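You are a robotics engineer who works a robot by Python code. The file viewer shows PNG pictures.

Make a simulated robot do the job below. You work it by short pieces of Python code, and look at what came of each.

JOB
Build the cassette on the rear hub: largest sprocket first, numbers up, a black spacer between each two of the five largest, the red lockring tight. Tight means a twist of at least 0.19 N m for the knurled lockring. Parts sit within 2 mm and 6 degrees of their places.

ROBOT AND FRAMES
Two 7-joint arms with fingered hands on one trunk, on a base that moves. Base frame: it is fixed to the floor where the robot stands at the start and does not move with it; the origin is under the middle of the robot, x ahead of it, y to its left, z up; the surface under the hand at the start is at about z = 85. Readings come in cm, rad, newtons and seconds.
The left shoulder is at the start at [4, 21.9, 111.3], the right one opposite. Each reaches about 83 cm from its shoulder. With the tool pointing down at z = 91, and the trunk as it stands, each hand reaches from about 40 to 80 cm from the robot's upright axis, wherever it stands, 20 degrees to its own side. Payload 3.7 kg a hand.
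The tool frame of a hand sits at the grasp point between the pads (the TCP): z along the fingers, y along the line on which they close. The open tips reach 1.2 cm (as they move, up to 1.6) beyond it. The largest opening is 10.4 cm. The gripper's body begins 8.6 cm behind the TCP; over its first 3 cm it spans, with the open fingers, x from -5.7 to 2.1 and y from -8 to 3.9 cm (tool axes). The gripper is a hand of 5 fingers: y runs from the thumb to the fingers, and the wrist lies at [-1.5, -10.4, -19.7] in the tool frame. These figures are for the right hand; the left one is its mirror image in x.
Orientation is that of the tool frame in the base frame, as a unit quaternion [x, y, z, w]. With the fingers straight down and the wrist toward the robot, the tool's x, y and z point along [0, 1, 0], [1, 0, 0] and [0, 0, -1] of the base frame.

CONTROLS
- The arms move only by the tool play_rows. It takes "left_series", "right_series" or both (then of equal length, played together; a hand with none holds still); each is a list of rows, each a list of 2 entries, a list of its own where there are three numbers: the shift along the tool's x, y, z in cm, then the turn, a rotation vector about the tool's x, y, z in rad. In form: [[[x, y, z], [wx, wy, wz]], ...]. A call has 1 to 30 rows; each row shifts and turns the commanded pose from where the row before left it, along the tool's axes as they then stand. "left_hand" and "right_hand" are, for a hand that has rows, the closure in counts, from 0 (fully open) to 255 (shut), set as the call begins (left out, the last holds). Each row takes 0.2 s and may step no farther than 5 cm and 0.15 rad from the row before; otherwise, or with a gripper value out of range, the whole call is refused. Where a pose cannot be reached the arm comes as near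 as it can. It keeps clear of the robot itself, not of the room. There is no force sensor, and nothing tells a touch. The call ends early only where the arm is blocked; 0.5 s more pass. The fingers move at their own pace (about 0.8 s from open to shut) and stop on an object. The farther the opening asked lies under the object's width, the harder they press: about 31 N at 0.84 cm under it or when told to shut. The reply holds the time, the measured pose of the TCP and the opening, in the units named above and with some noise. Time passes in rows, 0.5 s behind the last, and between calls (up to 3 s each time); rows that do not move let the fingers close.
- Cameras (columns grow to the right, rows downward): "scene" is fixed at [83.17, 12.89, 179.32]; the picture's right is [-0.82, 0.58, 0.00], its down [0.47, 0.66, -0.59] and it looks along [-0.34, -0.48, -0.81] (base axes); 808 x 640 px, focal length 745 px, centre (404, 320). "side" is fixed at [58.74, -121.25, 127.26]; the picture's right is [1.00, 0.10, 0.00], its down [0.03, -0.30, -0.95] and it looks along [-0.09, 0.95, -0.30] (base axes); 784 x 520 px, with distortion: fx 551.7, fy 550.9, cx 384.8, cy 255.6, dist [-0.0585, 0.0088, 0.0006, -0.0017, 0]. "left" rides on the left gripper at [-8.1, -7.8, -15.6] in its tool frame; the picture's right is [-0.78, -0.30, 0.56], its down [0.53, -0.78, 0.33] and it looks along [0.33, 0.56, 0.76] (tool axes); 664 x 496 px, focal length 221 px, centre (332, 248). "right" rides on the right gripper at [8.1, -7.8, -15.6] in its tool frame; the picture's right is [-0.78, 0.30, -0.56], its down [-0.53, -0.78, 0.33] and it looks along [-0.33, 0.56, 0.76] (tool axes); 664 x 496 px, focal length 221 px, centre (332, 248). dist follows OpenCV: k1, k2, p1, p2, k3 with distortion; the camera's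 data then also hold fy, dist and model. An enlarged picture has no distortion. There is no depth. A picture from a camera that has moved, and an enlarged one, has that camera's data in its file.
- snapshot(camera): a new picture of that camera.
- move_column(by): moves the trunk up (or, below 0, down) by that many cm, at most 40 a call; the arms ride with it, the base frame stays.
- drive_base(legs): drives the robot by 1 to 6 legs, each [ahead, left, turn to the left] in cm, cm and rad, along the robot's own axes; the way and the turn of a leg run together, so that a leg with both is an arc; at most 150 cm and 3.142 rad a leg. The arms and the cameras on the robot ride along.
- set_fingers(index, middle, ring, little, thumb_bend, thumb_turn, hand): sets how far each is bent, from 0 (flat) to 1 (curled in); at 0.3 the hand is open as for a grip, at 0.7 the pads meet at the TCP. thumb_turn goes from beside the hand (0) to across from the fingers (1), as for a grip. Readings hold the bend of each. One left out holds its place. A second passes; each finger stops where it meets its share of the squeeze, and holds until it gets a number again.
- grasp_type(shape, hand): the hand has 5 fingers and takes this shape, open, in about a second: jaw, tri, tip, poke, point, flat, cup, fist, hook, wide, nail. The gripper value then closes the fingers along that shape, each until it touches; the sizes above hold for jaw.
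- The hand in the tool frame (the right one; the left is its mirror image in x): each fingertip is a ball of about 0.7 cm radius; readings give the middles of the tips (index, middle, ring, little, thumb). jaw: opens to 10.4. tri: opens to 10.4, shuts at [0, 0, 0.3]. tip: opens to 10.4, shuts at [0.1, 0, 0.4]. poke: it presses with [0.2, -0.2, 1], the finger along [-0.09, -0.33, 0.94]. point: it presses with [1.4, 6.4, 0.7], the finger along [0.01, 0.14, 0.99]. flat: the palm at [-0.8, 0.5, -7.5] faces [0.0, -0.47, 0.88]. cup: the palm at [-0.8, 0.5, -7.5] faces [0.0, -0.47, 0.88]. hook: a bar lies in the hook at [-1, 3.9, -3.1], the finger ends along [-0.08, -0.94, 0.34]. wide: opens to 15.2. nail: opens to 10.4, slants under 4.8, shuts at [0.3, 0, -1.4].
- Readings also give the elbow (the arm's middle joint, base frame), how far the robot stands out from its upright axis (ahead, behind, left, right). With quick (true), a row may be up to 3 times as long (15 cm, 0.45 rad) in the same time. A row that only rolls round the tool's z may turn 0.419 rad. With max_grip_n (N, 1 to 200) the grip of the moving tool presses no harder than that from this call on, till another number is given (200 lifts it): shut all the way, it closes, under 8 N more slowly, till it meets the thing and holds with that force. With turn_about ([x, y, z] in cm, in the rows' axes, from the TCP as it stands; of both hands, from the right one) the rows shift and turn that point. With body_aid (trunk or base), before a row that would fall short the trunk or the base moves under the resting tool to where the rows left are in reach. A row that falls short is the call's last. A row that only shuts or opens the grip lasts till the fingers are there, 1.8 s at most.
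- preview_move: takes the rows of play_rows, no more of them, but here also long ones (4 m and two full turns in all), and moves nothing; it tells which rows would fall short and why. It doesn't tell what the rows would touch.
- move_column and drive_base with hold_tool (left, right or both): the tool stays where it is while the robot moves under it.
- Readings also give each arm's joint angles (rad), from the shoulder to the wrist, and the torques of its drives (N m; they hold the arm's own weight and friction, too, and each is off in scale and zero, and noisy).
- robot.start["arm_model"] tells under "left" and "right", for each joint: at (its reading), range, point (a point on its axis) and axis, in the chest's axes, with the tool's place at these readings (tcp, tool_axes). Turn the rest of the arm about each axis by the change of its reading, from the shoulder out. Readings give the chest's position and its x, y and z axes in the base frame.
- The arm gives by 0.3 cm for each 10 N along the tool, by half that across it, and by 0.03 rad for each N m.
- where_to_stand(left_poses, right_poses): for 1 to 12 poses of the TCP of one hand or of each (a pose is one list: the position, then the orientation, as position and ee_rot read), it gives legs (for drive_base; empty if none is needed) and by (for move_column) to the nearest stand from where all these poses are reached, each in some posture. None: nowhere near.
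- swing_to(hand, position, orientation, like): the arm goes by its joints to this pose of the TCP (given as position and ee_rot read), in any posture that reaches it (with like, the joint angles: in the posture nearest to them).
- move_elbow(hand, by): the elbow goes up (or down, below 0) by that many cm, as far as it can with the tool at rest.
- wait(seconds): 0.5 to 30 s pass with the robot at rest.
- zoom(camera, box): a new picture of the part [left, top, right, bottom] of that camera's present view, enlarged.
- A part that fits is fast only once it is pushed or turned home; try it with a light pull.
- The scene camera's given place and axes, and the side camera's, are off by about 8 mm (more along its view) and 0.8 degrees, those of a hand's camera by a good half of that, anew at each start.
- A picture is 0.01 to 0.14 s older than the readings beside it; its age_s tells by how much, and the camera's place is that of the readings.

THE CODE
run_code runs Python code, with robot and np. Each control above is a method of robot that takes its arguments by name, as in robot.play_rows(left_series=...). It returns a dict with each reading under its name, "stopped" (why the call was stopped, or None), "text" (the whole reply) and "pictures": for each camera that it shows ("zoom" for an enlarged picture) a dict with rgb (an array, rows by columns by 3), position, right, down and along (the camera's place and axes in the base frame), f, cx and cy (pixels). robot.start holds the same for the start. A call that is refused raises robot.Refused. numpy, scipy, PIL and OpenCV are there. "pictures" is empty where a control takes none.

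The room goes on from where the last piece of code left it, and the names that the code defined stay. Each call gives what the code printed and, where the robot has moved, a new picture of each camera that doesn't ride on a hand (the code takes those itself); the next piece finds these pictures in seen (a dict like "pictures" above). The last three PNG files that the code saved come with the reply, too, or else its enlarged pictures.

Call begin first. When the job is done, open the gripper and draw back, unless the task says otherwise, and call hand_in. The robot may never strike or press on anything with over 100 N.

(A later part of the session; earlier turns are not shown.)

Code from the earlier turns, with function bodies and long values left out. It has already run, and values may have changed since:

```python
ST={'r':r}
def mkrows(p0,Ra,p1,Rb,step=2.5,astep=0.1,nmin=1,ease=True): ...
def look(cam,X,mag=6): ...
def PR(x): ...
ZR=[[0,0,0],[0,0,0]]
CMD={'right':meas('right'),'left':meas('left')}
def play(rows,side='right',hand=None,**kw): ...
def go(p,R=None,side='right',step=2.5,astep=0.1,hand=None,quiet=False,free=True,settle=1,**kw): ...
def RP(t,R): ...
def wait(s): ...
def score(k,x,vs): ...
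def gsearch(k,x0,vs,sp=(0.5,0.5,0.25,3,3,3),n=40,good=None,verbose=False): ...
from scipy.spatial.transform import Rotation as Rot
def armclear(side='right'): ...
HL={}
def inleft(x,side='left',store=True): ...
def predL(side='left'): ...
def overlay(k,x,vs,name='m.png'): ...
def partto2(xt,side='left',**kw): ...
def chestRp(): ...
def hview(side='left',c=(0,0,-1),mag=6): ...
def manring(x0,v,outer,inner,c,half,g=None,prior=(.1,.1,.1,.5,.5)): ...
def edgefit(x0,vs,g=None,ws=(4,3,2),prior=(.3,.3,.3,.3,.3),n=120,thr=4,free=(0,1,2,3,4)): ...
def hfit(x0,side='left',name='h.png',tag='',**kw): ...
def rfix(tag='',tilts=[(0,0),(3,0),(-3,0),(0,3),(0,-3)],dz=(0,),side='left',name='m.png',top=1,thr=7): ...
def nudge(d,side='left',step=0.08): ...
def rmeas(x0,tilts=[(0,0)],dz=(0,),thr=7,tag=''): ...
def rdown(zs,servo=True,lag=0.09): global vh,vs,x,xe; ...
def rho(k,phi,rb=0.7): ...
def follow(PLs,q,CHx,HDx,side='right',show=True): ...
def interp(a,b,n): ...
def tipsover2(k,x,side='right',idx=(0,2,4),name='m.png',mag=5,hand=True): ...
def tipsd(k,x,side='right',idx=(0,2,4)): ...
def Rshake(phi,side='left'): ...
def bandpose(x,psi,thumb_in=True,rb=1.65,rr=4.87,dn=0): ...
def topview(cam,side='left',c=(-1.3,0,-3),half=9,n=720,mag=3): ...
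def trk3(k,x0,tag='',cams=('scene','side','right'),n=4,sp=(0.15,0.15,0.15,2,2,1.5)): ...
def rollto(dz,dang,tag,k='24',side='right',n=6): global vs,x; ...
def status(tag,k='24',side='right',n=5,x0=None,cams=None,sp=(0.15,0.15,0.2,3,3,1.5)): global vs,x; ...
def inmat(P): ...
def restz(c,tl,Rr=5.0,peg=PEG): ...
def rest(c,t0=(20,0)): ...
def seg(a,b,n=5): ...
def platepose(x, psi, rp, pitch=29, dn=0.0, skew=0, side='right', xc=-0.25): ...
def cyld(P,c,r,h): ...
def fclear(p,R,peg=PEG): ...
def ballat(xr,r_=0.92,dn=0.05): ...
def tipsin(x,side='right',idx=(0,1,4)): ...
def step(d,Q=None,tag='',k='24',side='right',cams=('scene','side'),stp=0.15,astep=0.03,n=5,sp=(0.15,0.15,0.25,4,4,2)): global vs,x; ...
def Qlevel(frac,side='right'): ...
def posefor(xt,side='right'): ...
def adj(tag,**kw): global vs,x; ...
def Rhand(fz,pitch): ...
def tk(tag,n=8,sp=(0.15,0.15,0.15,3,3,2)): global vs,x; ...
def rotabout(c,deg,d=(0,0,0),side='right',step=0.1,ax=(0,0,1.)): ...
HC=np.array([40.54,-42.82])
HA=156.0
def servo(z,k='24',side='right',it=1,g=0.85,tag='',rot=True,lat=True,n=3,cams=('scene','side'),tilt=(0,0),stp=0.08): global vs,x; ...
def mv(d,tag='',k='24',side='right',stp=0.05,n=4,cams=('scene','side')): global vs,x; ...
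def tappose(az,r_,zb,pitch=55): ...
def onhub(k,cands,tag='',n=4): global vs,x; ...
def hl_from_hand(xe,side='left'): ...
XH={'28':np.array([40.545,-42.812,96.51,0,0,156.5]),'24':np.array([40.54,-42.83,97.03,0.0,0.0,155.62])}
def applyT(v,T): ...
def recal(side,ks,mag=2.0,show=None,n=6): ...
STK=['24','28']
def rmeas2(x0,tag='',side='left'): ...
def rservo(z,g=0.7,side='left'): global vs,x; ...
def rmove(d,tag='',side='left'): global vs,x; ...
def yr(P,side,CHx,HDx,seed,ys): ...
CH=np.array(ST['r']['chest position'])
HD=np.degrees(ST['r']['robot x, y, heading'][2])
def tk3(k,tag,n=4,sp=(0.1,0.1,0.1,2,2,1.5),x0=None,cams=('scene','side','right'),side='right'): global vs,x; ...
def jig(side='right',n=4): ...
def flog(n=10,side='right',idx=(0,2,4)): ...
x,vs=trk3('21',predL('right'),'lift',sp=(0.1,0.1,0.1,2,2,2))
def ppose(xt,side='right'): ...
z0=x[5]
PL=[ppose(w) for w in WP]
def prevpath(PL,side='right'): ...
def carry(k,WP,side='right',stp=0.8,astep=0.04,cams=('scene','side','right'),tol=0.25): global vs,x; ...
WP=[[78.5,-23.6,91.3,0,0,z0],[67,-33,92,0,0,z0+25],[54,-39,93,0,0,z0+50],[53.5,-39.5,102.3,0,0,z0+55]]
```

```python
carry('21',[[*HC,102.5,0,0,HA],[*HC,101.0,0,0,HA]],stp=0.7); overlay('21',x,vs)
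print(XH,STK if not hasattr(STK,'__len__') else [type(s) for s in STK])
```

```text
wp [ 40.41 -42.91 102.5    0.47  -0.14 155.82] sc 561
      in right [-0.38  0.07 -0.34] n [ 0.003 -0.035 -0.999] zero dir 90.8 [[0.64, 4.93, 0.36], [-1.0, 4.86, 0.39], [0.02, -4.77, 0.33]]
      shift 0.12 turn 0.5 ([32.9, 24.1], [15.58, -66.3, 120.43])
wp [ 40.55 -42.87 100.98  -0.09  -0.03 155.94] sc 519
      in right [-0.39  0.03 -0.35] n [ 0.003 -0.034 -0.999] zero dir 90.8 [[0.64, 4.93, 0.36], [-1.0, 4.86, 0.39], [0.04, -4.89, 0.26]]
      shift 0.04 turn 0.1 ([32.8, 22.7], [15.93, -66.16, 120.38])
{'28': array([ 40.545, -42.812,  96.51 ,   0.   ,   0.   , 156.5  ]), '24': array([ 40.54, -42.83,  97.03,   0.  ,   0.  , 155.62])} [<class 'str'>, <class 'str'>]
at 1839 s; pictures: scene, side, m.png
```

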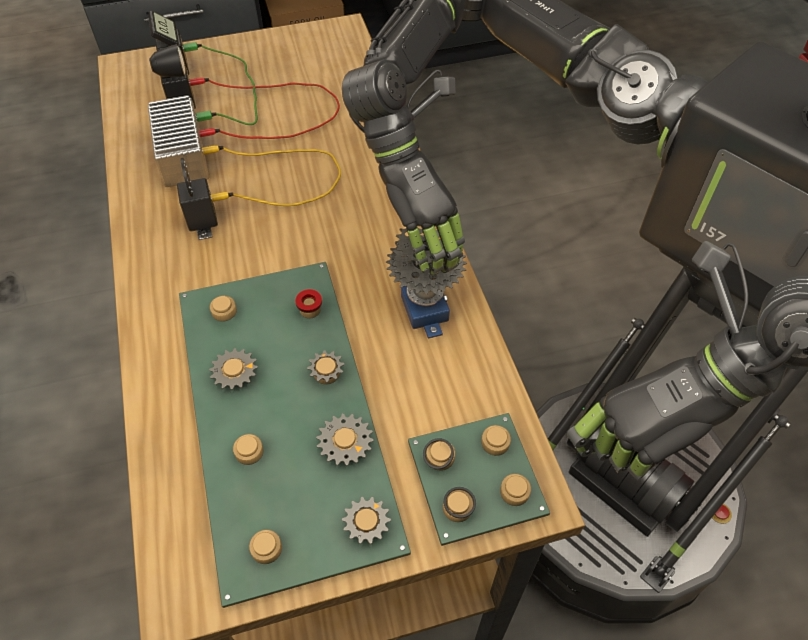

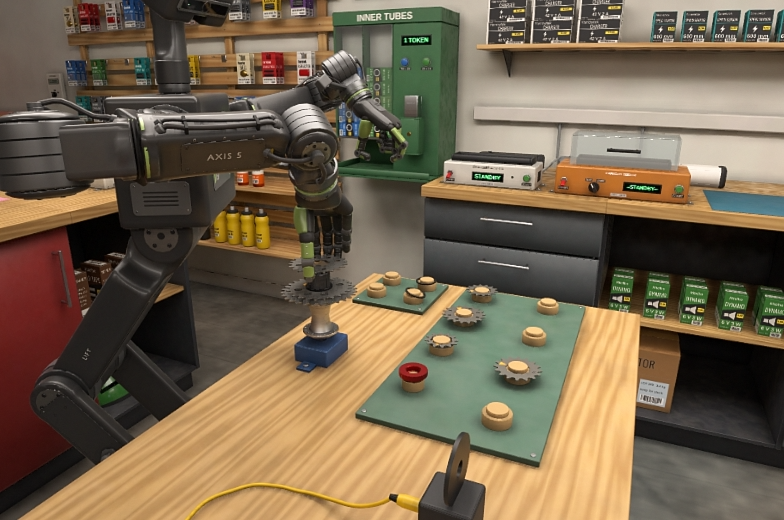

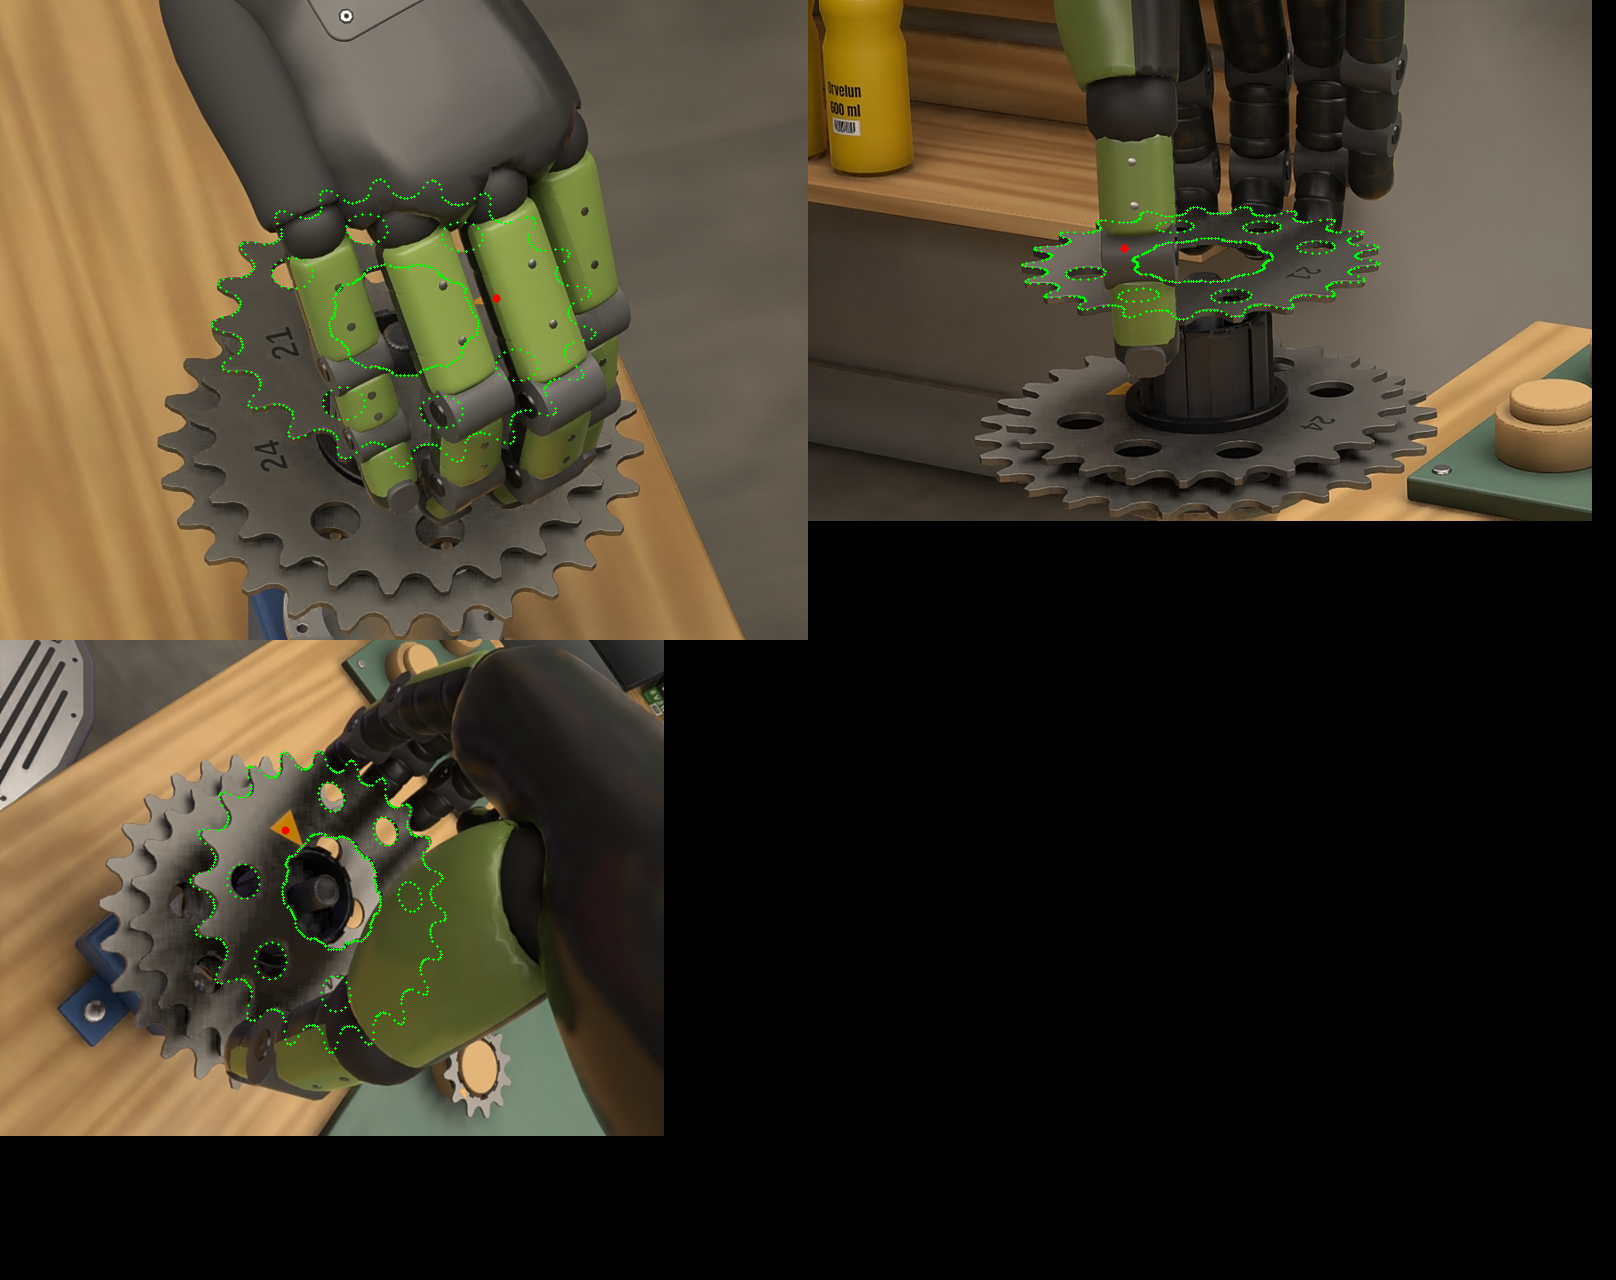

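```python
import io,contextlib
def smeas(k,xp,tag='',side='right',show=True):
    with contextlib.redirect_stdout(io.StringIO()): T=recal(side,STK,n=3)
    vh=applyT(look(side,xp[:3],2.8),T); vsd=look('side',xp[:3],6); vsc=look('scene',xp[:3],6)
    out=[]
    for v in ([vsc,vsd],[vsd,vh],[vsc,vsd,vh]):
        xx=gsearch(k,xp,v,sp=(0.08,0.08,0.1,1.5,1.5,1),n=3); out.append(xx)
    f=lambda xx:'off %s z %.2f tilt %s zero %.1f'%(np.round(xx[:2]-HC,3),xx[2],np.round(xx[3:5],1),xx[5])
    if show: print(tag,'| fixed',f(out[0]),'| hand+side',f(out[1]),'| all',f(out[2]),score(k,out[2],[vsc,vsd,vh]))
    return out[2],[vsc,vsd,vh]
def sservo(k,z,g=0.8,rot=True,lat=True,side='right',stp=0.08,tag=''):
    global x,vs
    t,Rd=PR(x); tt,Rt=PR(np.r_[HC,z,0,0,HA]); rv=Rot.from_matrix(Rt@Rd.T).as_rotvec()*(g if rot else 0)
    d=tt-t; d[:2]*=(g if lat else 0); Q=Rot.from_rotvec(rv).as_matrix(); p,R=CMD[side]
    go(t+d+Q@(p-t),Q@R,side=side,step=stp,astep=0.015,quiet=True,free=False,settle=2)
    x,vs=smeas(k,RP(t+d,Q@Rd),tag or '%.2f'%z,side)
x,vs=smeas('21',x)
sservo('21',100.1,stp=0.2); sservo('21',99.9)
overlay('21',x,vs)
```

```text
| fixed off [ 0.011 -0.056] z 100.98 tilt [-0.1 -0.1] zero 156.0 | hand+side off [-0.024  0.044] z 100.95 tilt [-0.  -0.1] zero 156.2 | all off [-0.02  -0.007] z 100.97 tilt [-0.  -0.1] zero 155.8 425
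100.10 | fixed off [ 0.    -0.004] z 100.14 tilt [-0.4 -0.2] zero 156.1 | hand+side off [-0.022  0.072] z 100.12 tilt [-0.3 -0.3] zero 156.2 | all off [-0.019  0.054] z 100.12 tilt [-0.4 -0.3] zero 156.0 486
99.90 | fixed off [ 0.046 -0.022] z 99.87 tilt [-0.1  0.2] zero 156.6 | hand+side off [ 0.035 -0.016] z 99.87 tilt [-0.1  0.2] zero 156.8 | all off [ 0.037 -0.019] z 99.87 tilt [-0.2  0.2] zero 156.7 597
at 1842 s; pictures: scene, side, m.png
```

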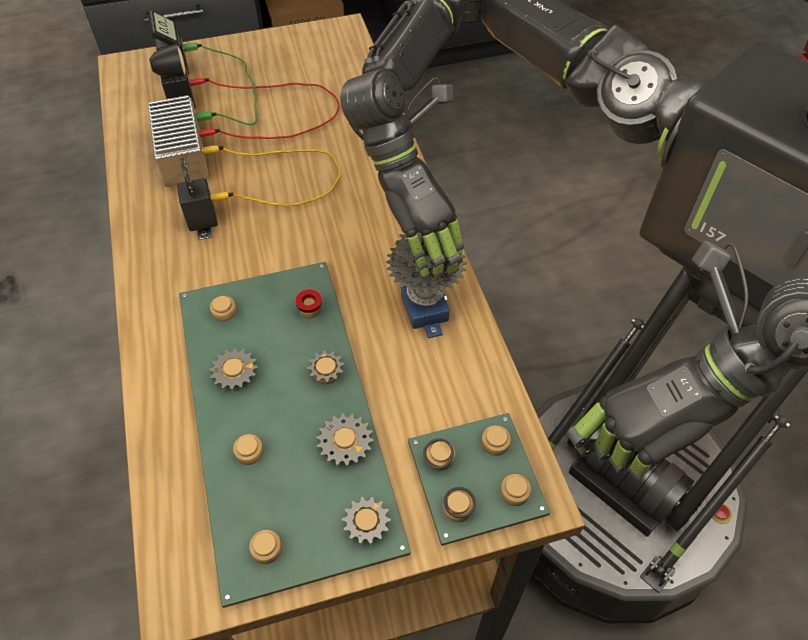

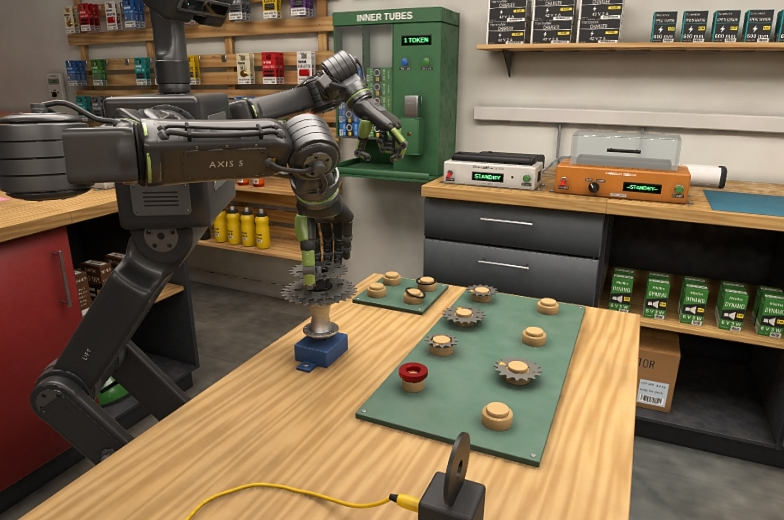

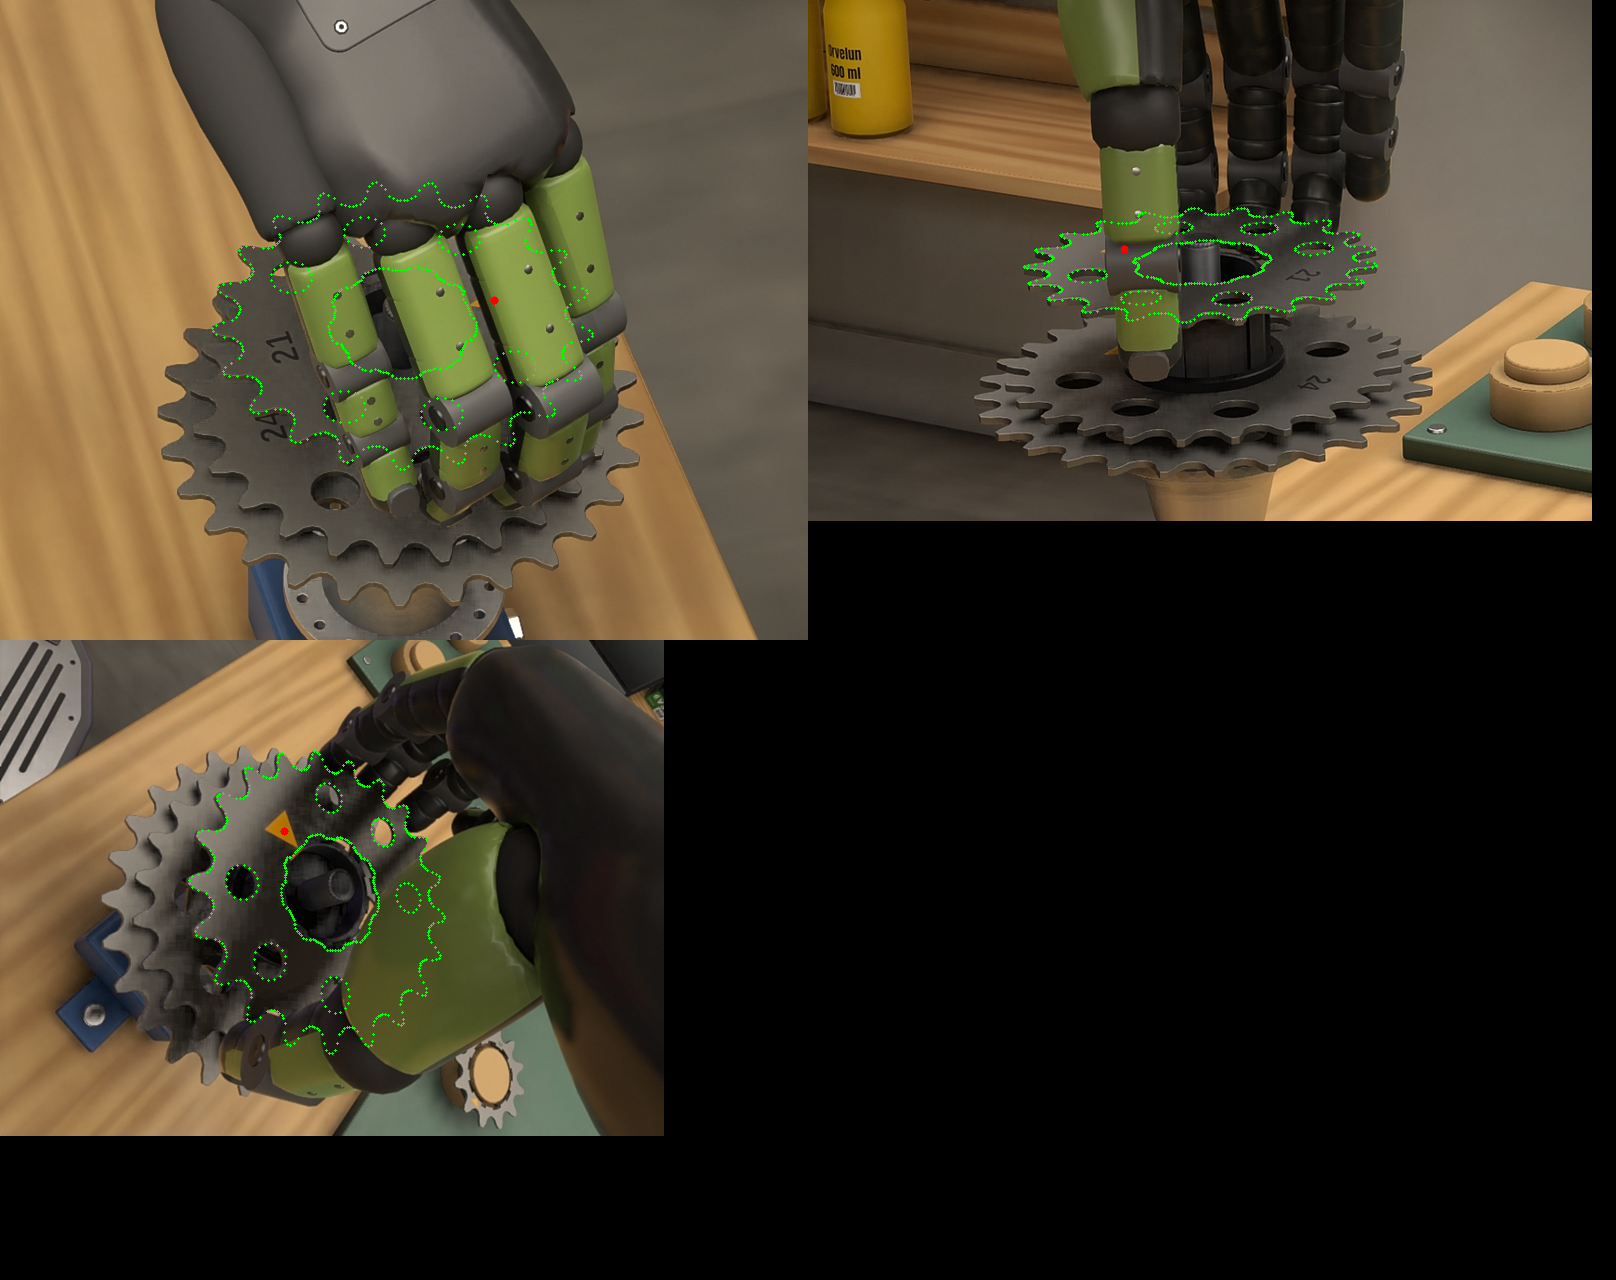

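```python
sservo('21',99.81,g=0.7)
for i in range(3):
    if np.linalg.norm(x[:2]-HC)<0.025 and abs(x[5]-HA)<0.6: break
    sservo('21',99.80,g=0.6,rot=abs(x[5]-HA)>0.6)
sservo('21',99.68,g=0.5,rot=False)
sservo('21',99.56,g=0.5,rot=False)
overlay('21',x,vs)
```

```text
99.81 | fixed off [-0.016  0.006] z 99.81 tilt [-0.1  0.3] zero 156.1 | hand+side off [-0.024  0.042] z 99.79 tilt [-0.   0.3] zero 156.1 | all off [-0.022  0.027] z 99.80 tilt [-0.   0.3] zero 156.0 565
99.80 | fixed off [-0.074  0.027] z 99.86 tilt [0.1 0.5] zero 155.8 | hand+side off [-0.097  0.092] z 99.84 tilt [0.1 0.4] zero 155.9 | all off [-0.093  0.075] z 99.84 tilt [0.1 0.3] zero 155.7 506
99.80 | fixed off [ 0.012 -0.031] z 99.77 tilt [0.1 0.4] zero 155.8 | hand+side off [-0.006  0.001] z 99.76 tilt [0.1 0.4] zero 156.0 | all off [ 0.002 -0.015] z 99.77 tilt [0.1 0.4] zero 155.9 582
99.68 | fixed off [ 0.071 -0.049] z 99.73 tilt [0.3 0.7] zero 156.2 | hand+side off [ 0.056 -0.006] z 99.72 tilt [0.3 0.6] zero 156.2 | all off [ 0.061 -0.027] z 99.73 tilt [0.3 0.6] zero 156.1 565
99.56 | fixed off [ 0.083 -0.044] z 99.70 tilt [0.7 1.7] zero 156.1 | hand+side off [ 0.073 -0.025] z 99.69 tilt [0.7 1.7] zero 156.2 | all off [ 0.078 -0.036] z 99.70 tilt [0.7 1.6] zero 156.1 641
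at 1847 s; pictures: scene, side, m.png
```

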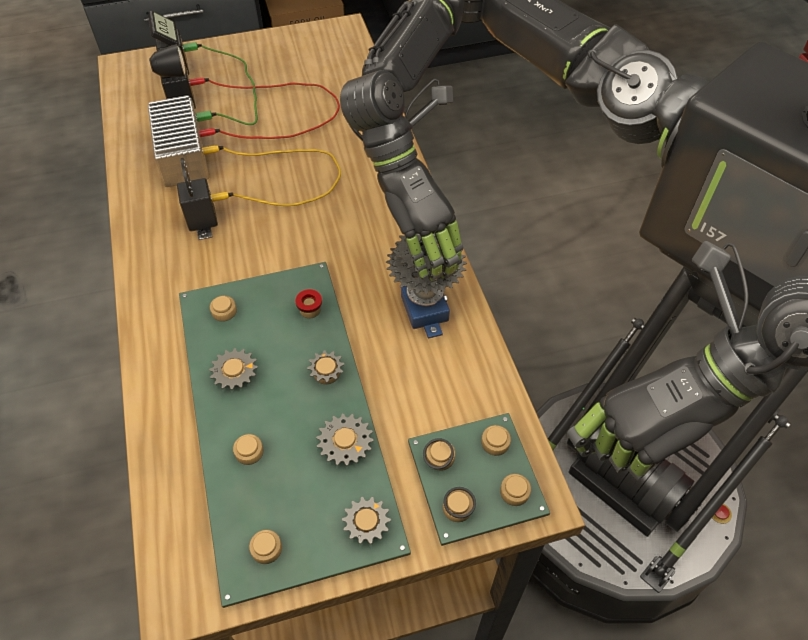

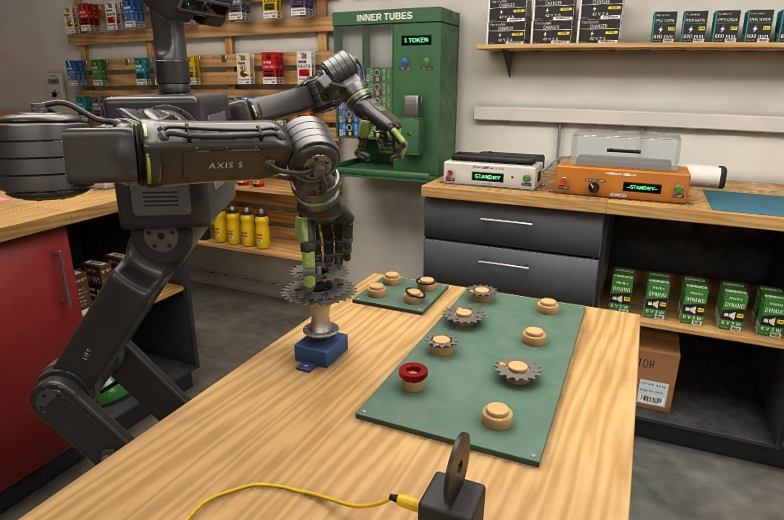

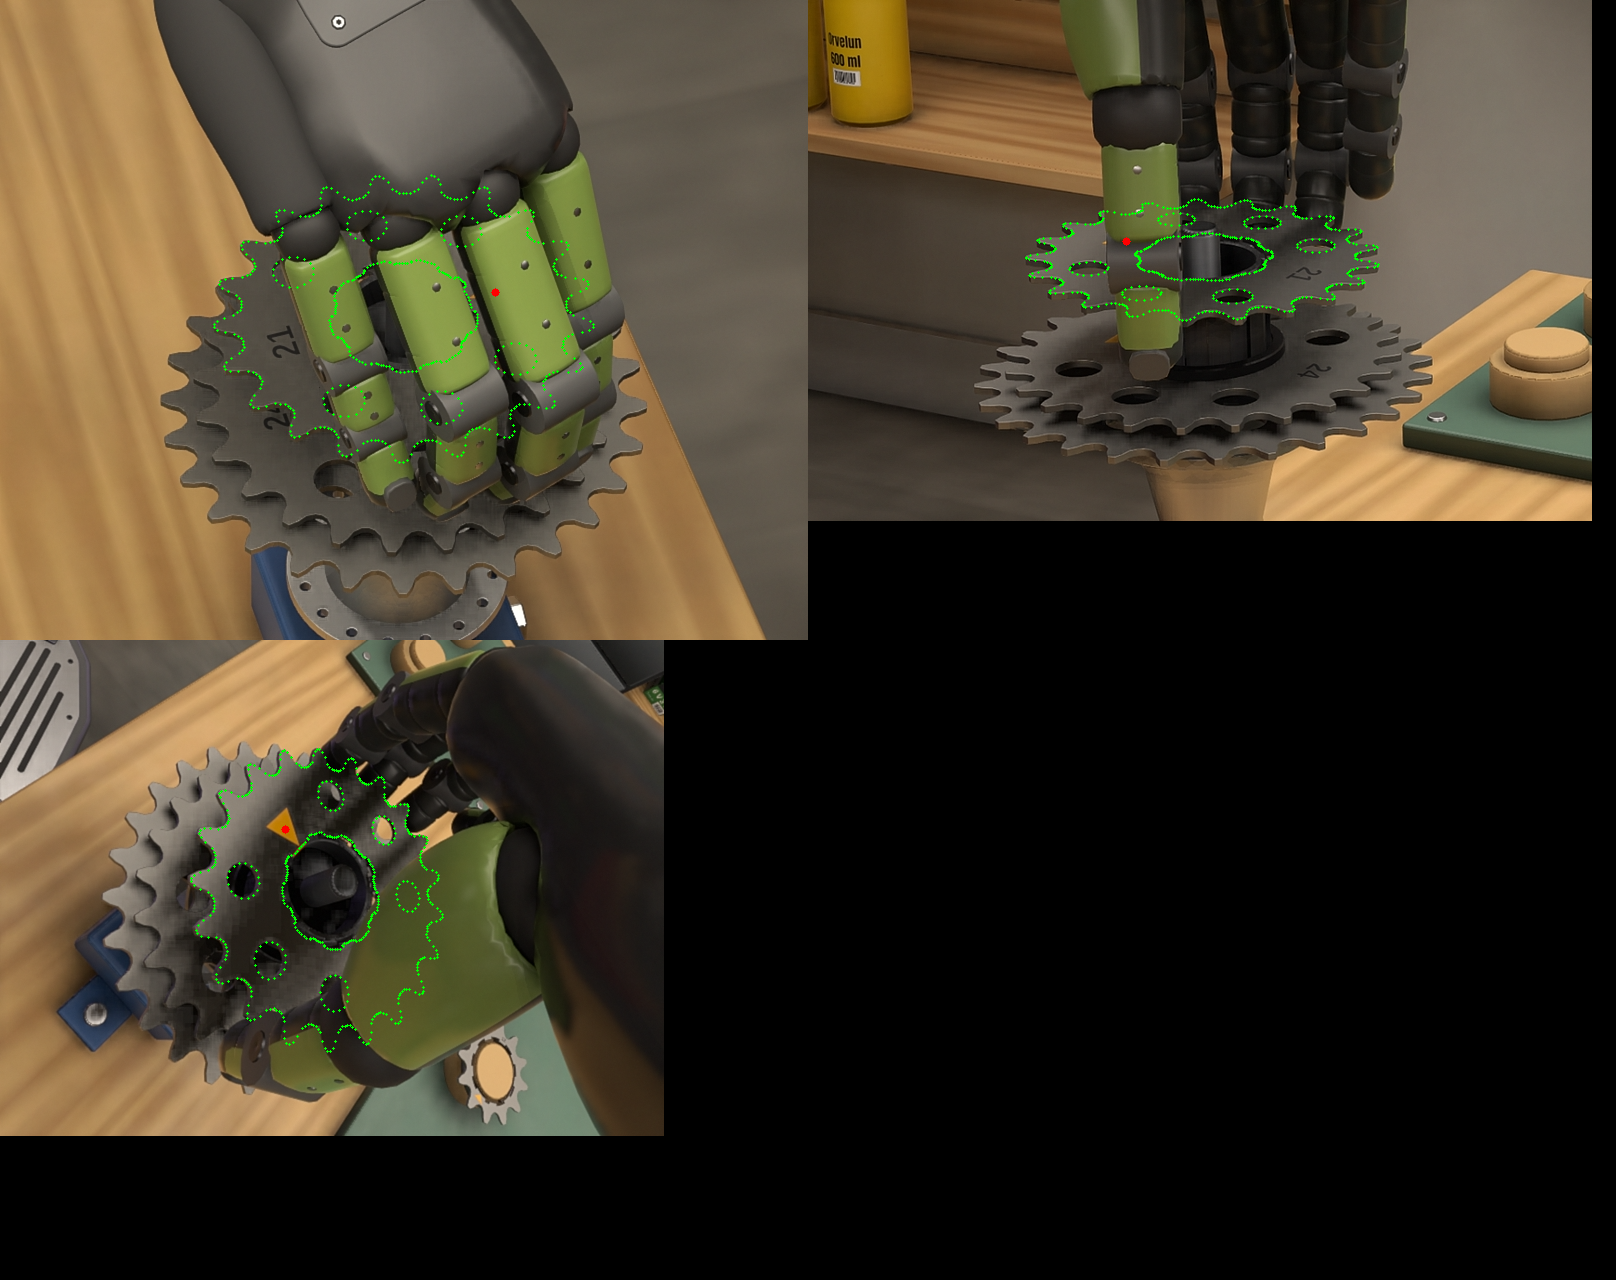

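```python
def smv(k,d,side='right',stp=0.05,tag=''):
    global x,vs
    nudge(d,side,step=stp); xp=x.copy(); xp[:2]+=np.array(d[:2])*0.5; xp[2]+=d[2]*0.7
    x,vs=smeas(k,xp,tag or str(np.round(d,2)),side)
for i in range(4):
    e=HC-x[:2]; d=e*0.7
    smv('21',[d[0],d[1],0])
    if x[2]<99.62: break
overlay('21',x,vs)
```

```text
[-0.05  0.02  0.  ] | fixed off [ 0.021 -0.015] z 99.61 tilt [ 1.2 -0.1] zero 155.7 | hand+side off [0.003 0.01 ] z 99.60 tilt [ 1.3 -0.1] zero 155.8 | all off [0.008 0.003] z 99.60 tilt [ 1.2 -0.2] zero 155.7 561
at 1848 s; pictures: scene, side, m.png
```

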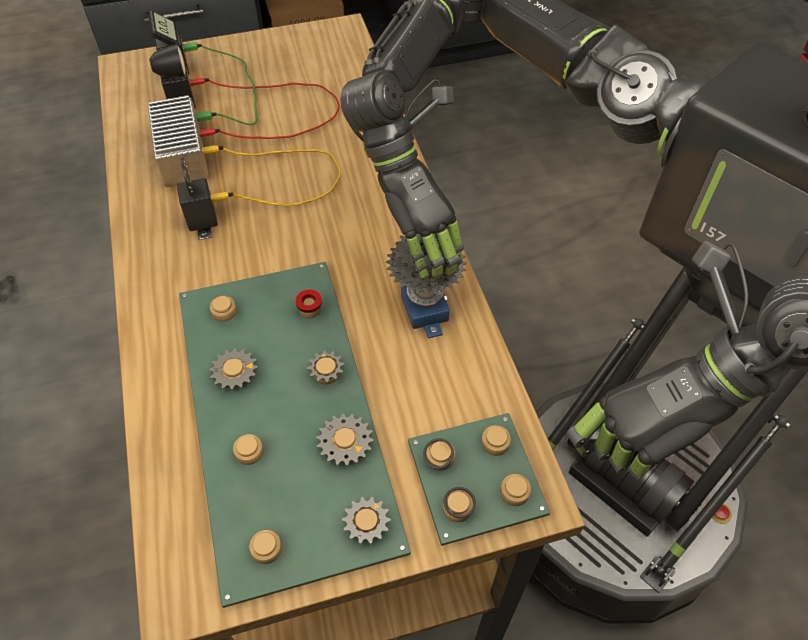

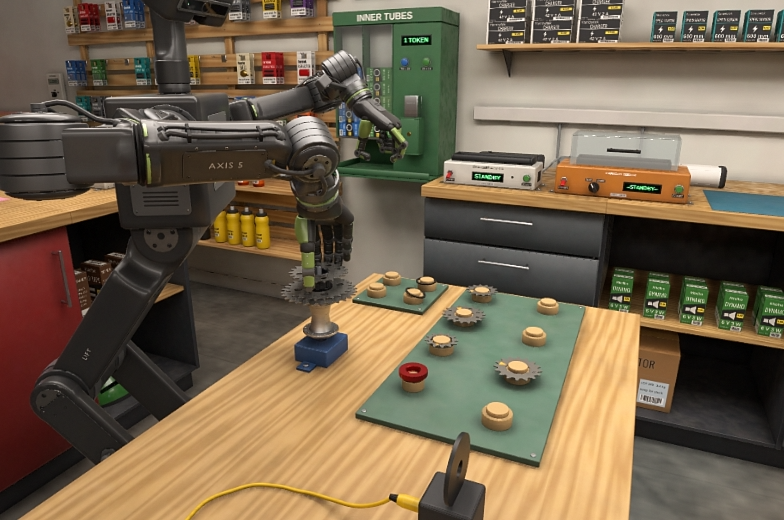

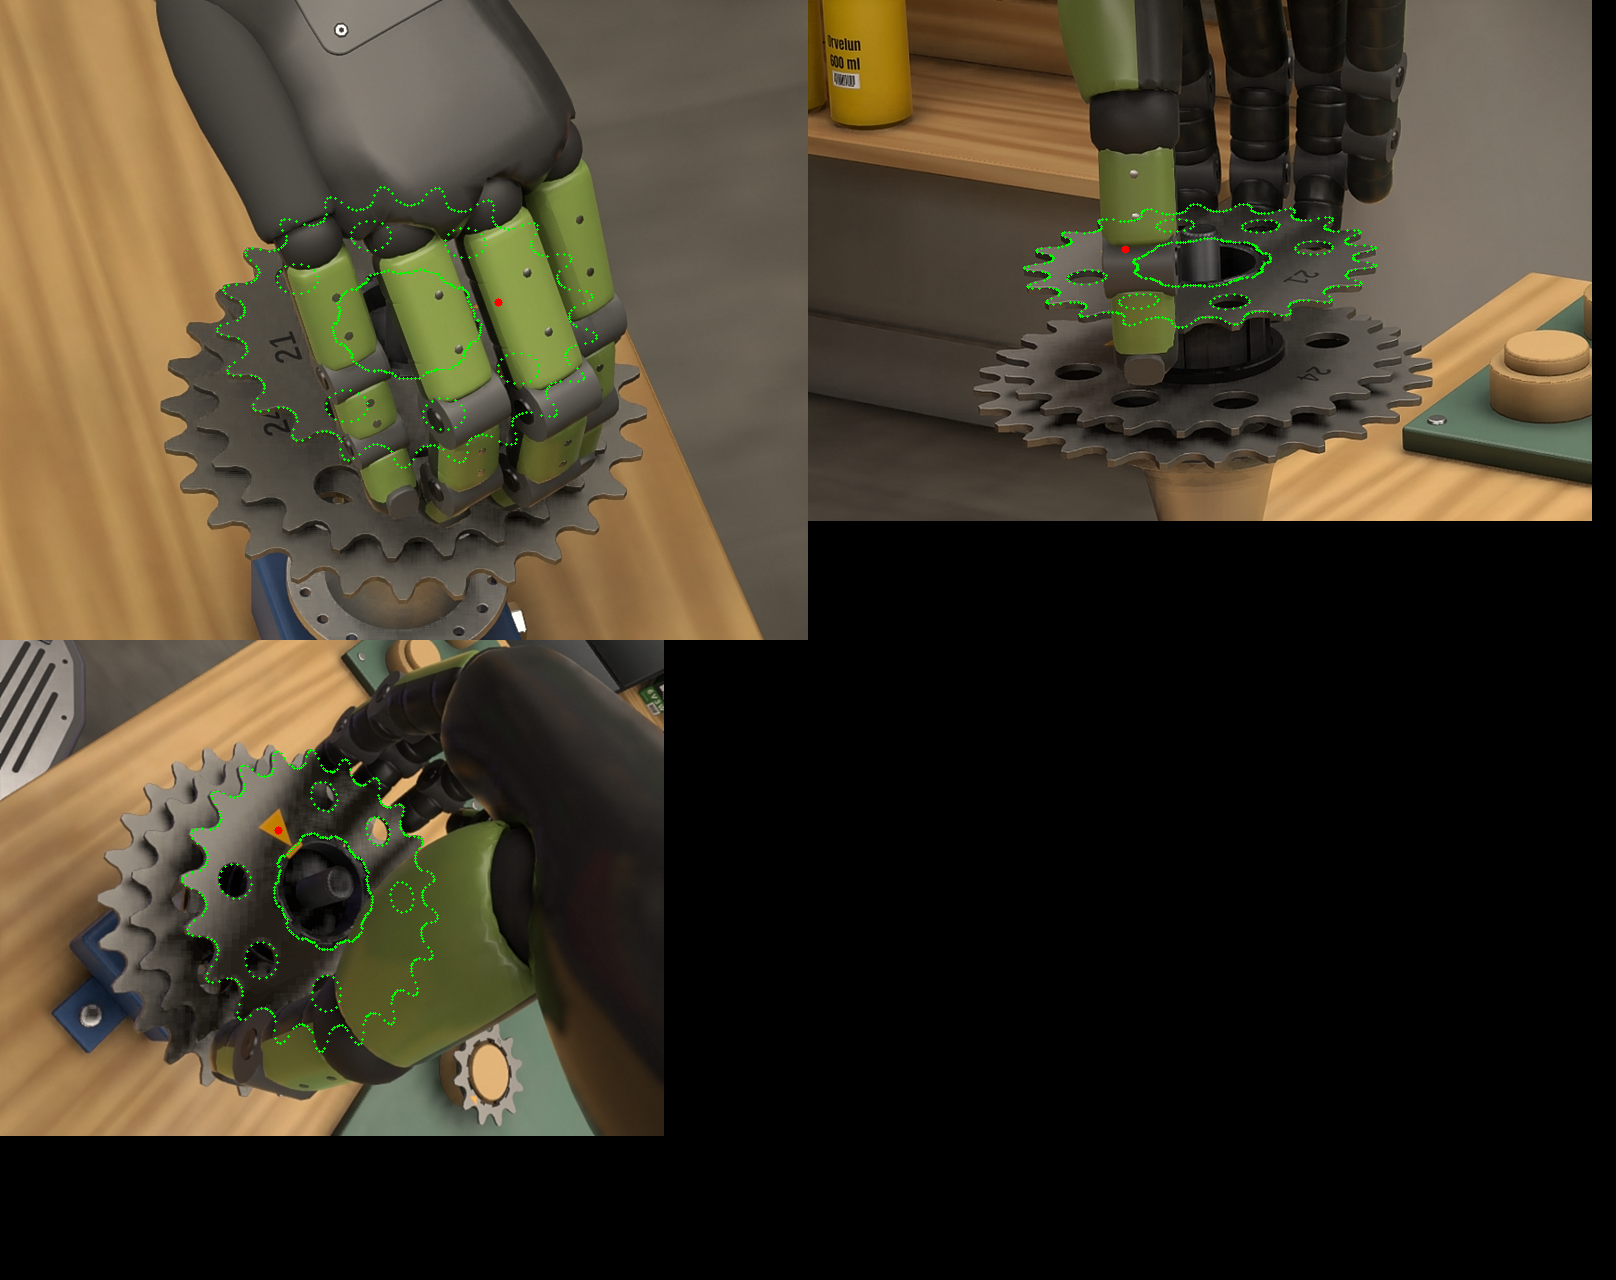

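```python
for i in range(4):
    z_=x[2]
    smv('21',[0,0,-0.18],stp=0.08)
    if z_-x[2]<0.08 or max(abs(x[3:5]))>4: print('stalled'); break
tipsin(x,idx=(0,1,2,4)); overlay('21',x,vs)
```

```text
[ 0.    0.   -0.18] | fixed off [ 0.027 -0.001] z 99.47 tilt [ 0.8 -0.4] zero 156.0 | hand+side off [-0.008  0.083] z 99.44 tilt [ 0.8 -0.4] zero 156.3 | all off [0.019 0.016] z 99.46 tilt [ 0.8 -0.4] zero 156.0 476
[ 0.    0.   -0.18] | fixed off [0.025 0.013] z 99.28 tilt [ 0.8 -1.2] zero 155.9 | hand+side off [0.012 0.029] z 99.28 tilt [ 0.8 -1.2] zero 156.1 | all off [0.018 0.02 ] z 99.28 tilt [ 0.8 -1.2] zero 156.0 554
[ 0.    0.   -0.18] | fixed off [0.004 0.019] z 99.12 tilt [ 1.  -2.8] zero 155.9 | hand+side off [0.001 0.016] z 99.12 tilt [ 1.  -2.9] zero 155.8 | all off [0.005 0.021] z 99.12 tilt [ 1.  -2.8] zero 155.9 556
[ 0.    0.   -0.18] | fixed off [0.017 0.003] z 98.89 tilt [ 1.2 -2.9] zero 155.7 | hand+side off [0.012 0.   ] z 98.90 tilt [ 1.1 -2.9] zero 155.7 | all off [0.016 0.002] z 98.89 tilt [ 1.1 -2.9] zero 155.7 584
     r [4.91 4.71 4.95 4.97] n [-0.87 -1.02 -0.7  -0.37] z [97.97 97.9  98.3  98.32] [[0.64, 4.93, 0.36], [-1.09, 4.8, 0.41], [-2.74, 4.48, 0.0], [-0.01, -4.83, 0.29]]
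at 1854 s; pictures: scene, side, m.png
```

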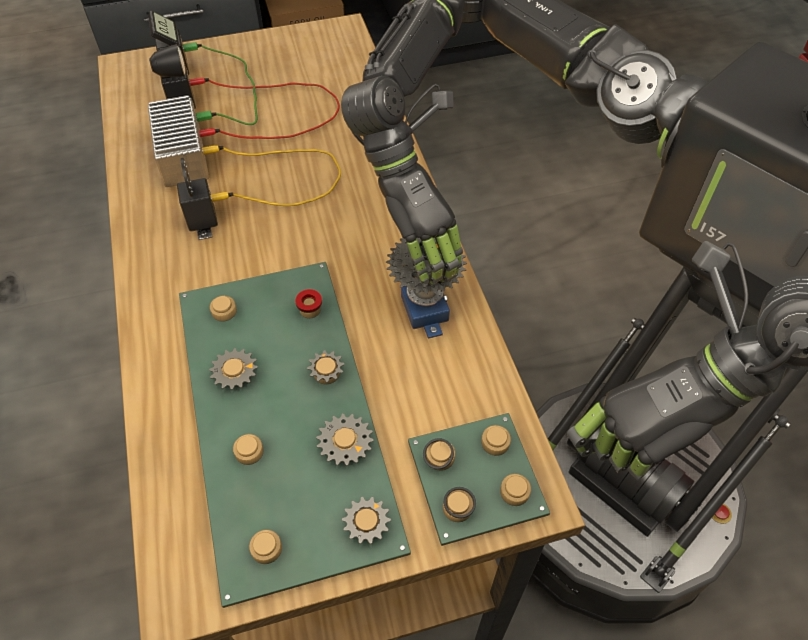

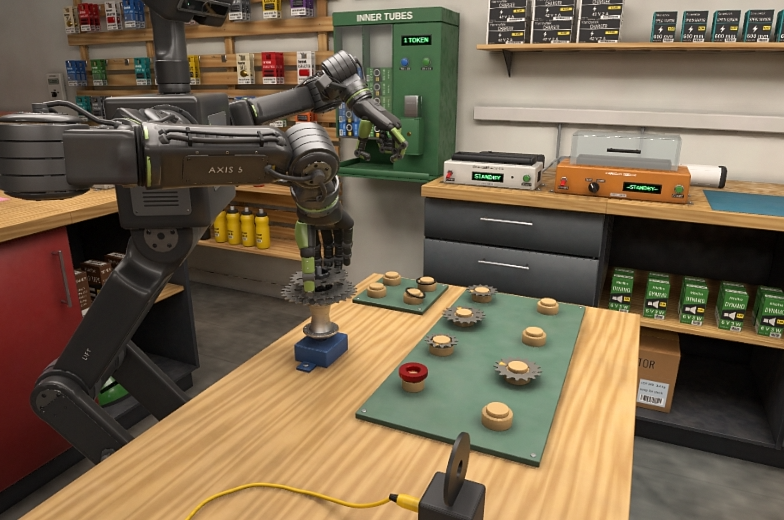

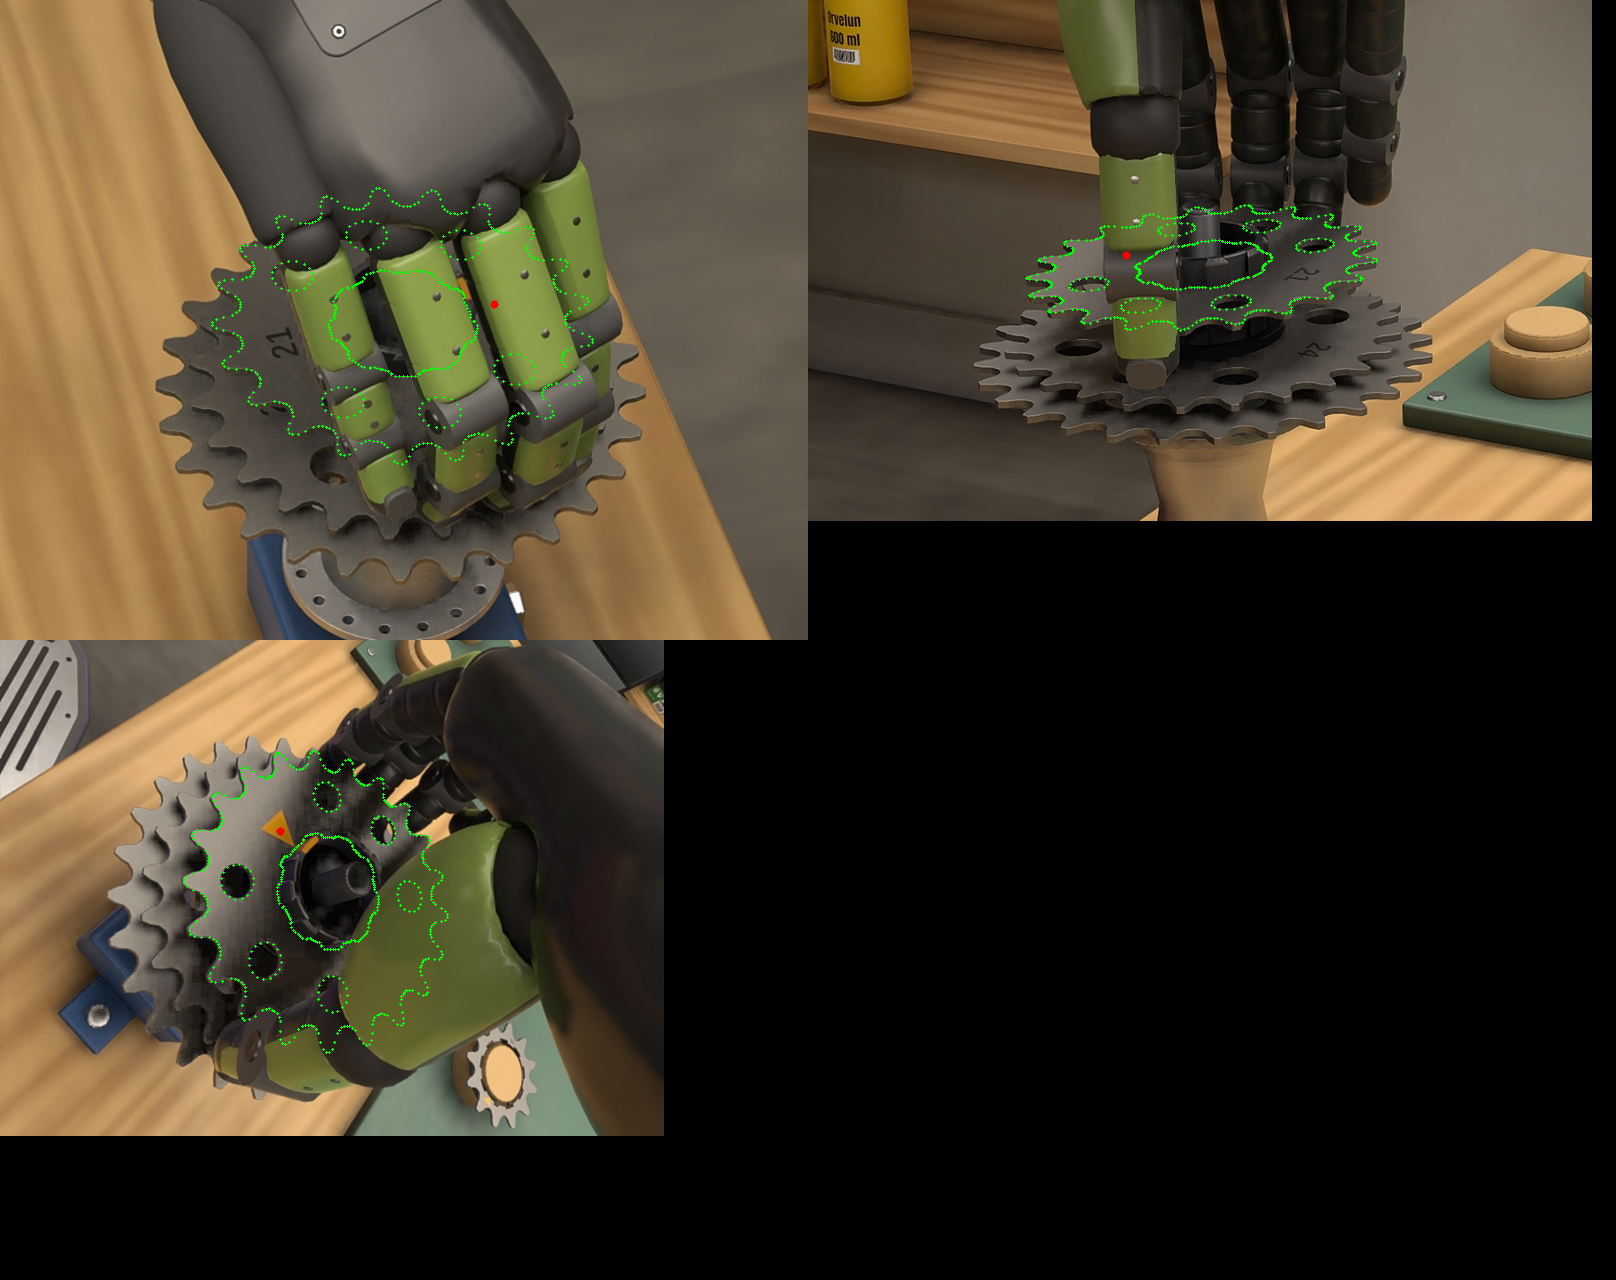

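```python
sservo('21',98.9,g=0.7,lat=False)
r=play([ZR]*4,'right',0)
nudge([0,0,3.5],'right',step=0.5)
onhub('21',[[*HC,97.55,0,0,HA],[*HC,98.1,5,0,HA],[*HC,98.1,-5,0,HA],[*HC,98.1,0,5,HA],[*HC,98.1,0,-5,HA]],'released')
overlay('21',x,vs)
```

```text
98.90 | fixed off [0.021 0.022] z 98.95 tilt [ 0.7 -2.4] zero 156.1 | hand+side off [-0.     0.067] z 98.93 tilt [ 0.8 -2.4] zero 156.2 | all off [0.004 0.05 ] z 98.94 tilt [ 0.8 -2.4] zero 156.1 466
released [ 40.54 -42.83  97.9    8.43  -0.48 156.22] sc 544
at 1863 s; pictures: scene, side, m.png
```

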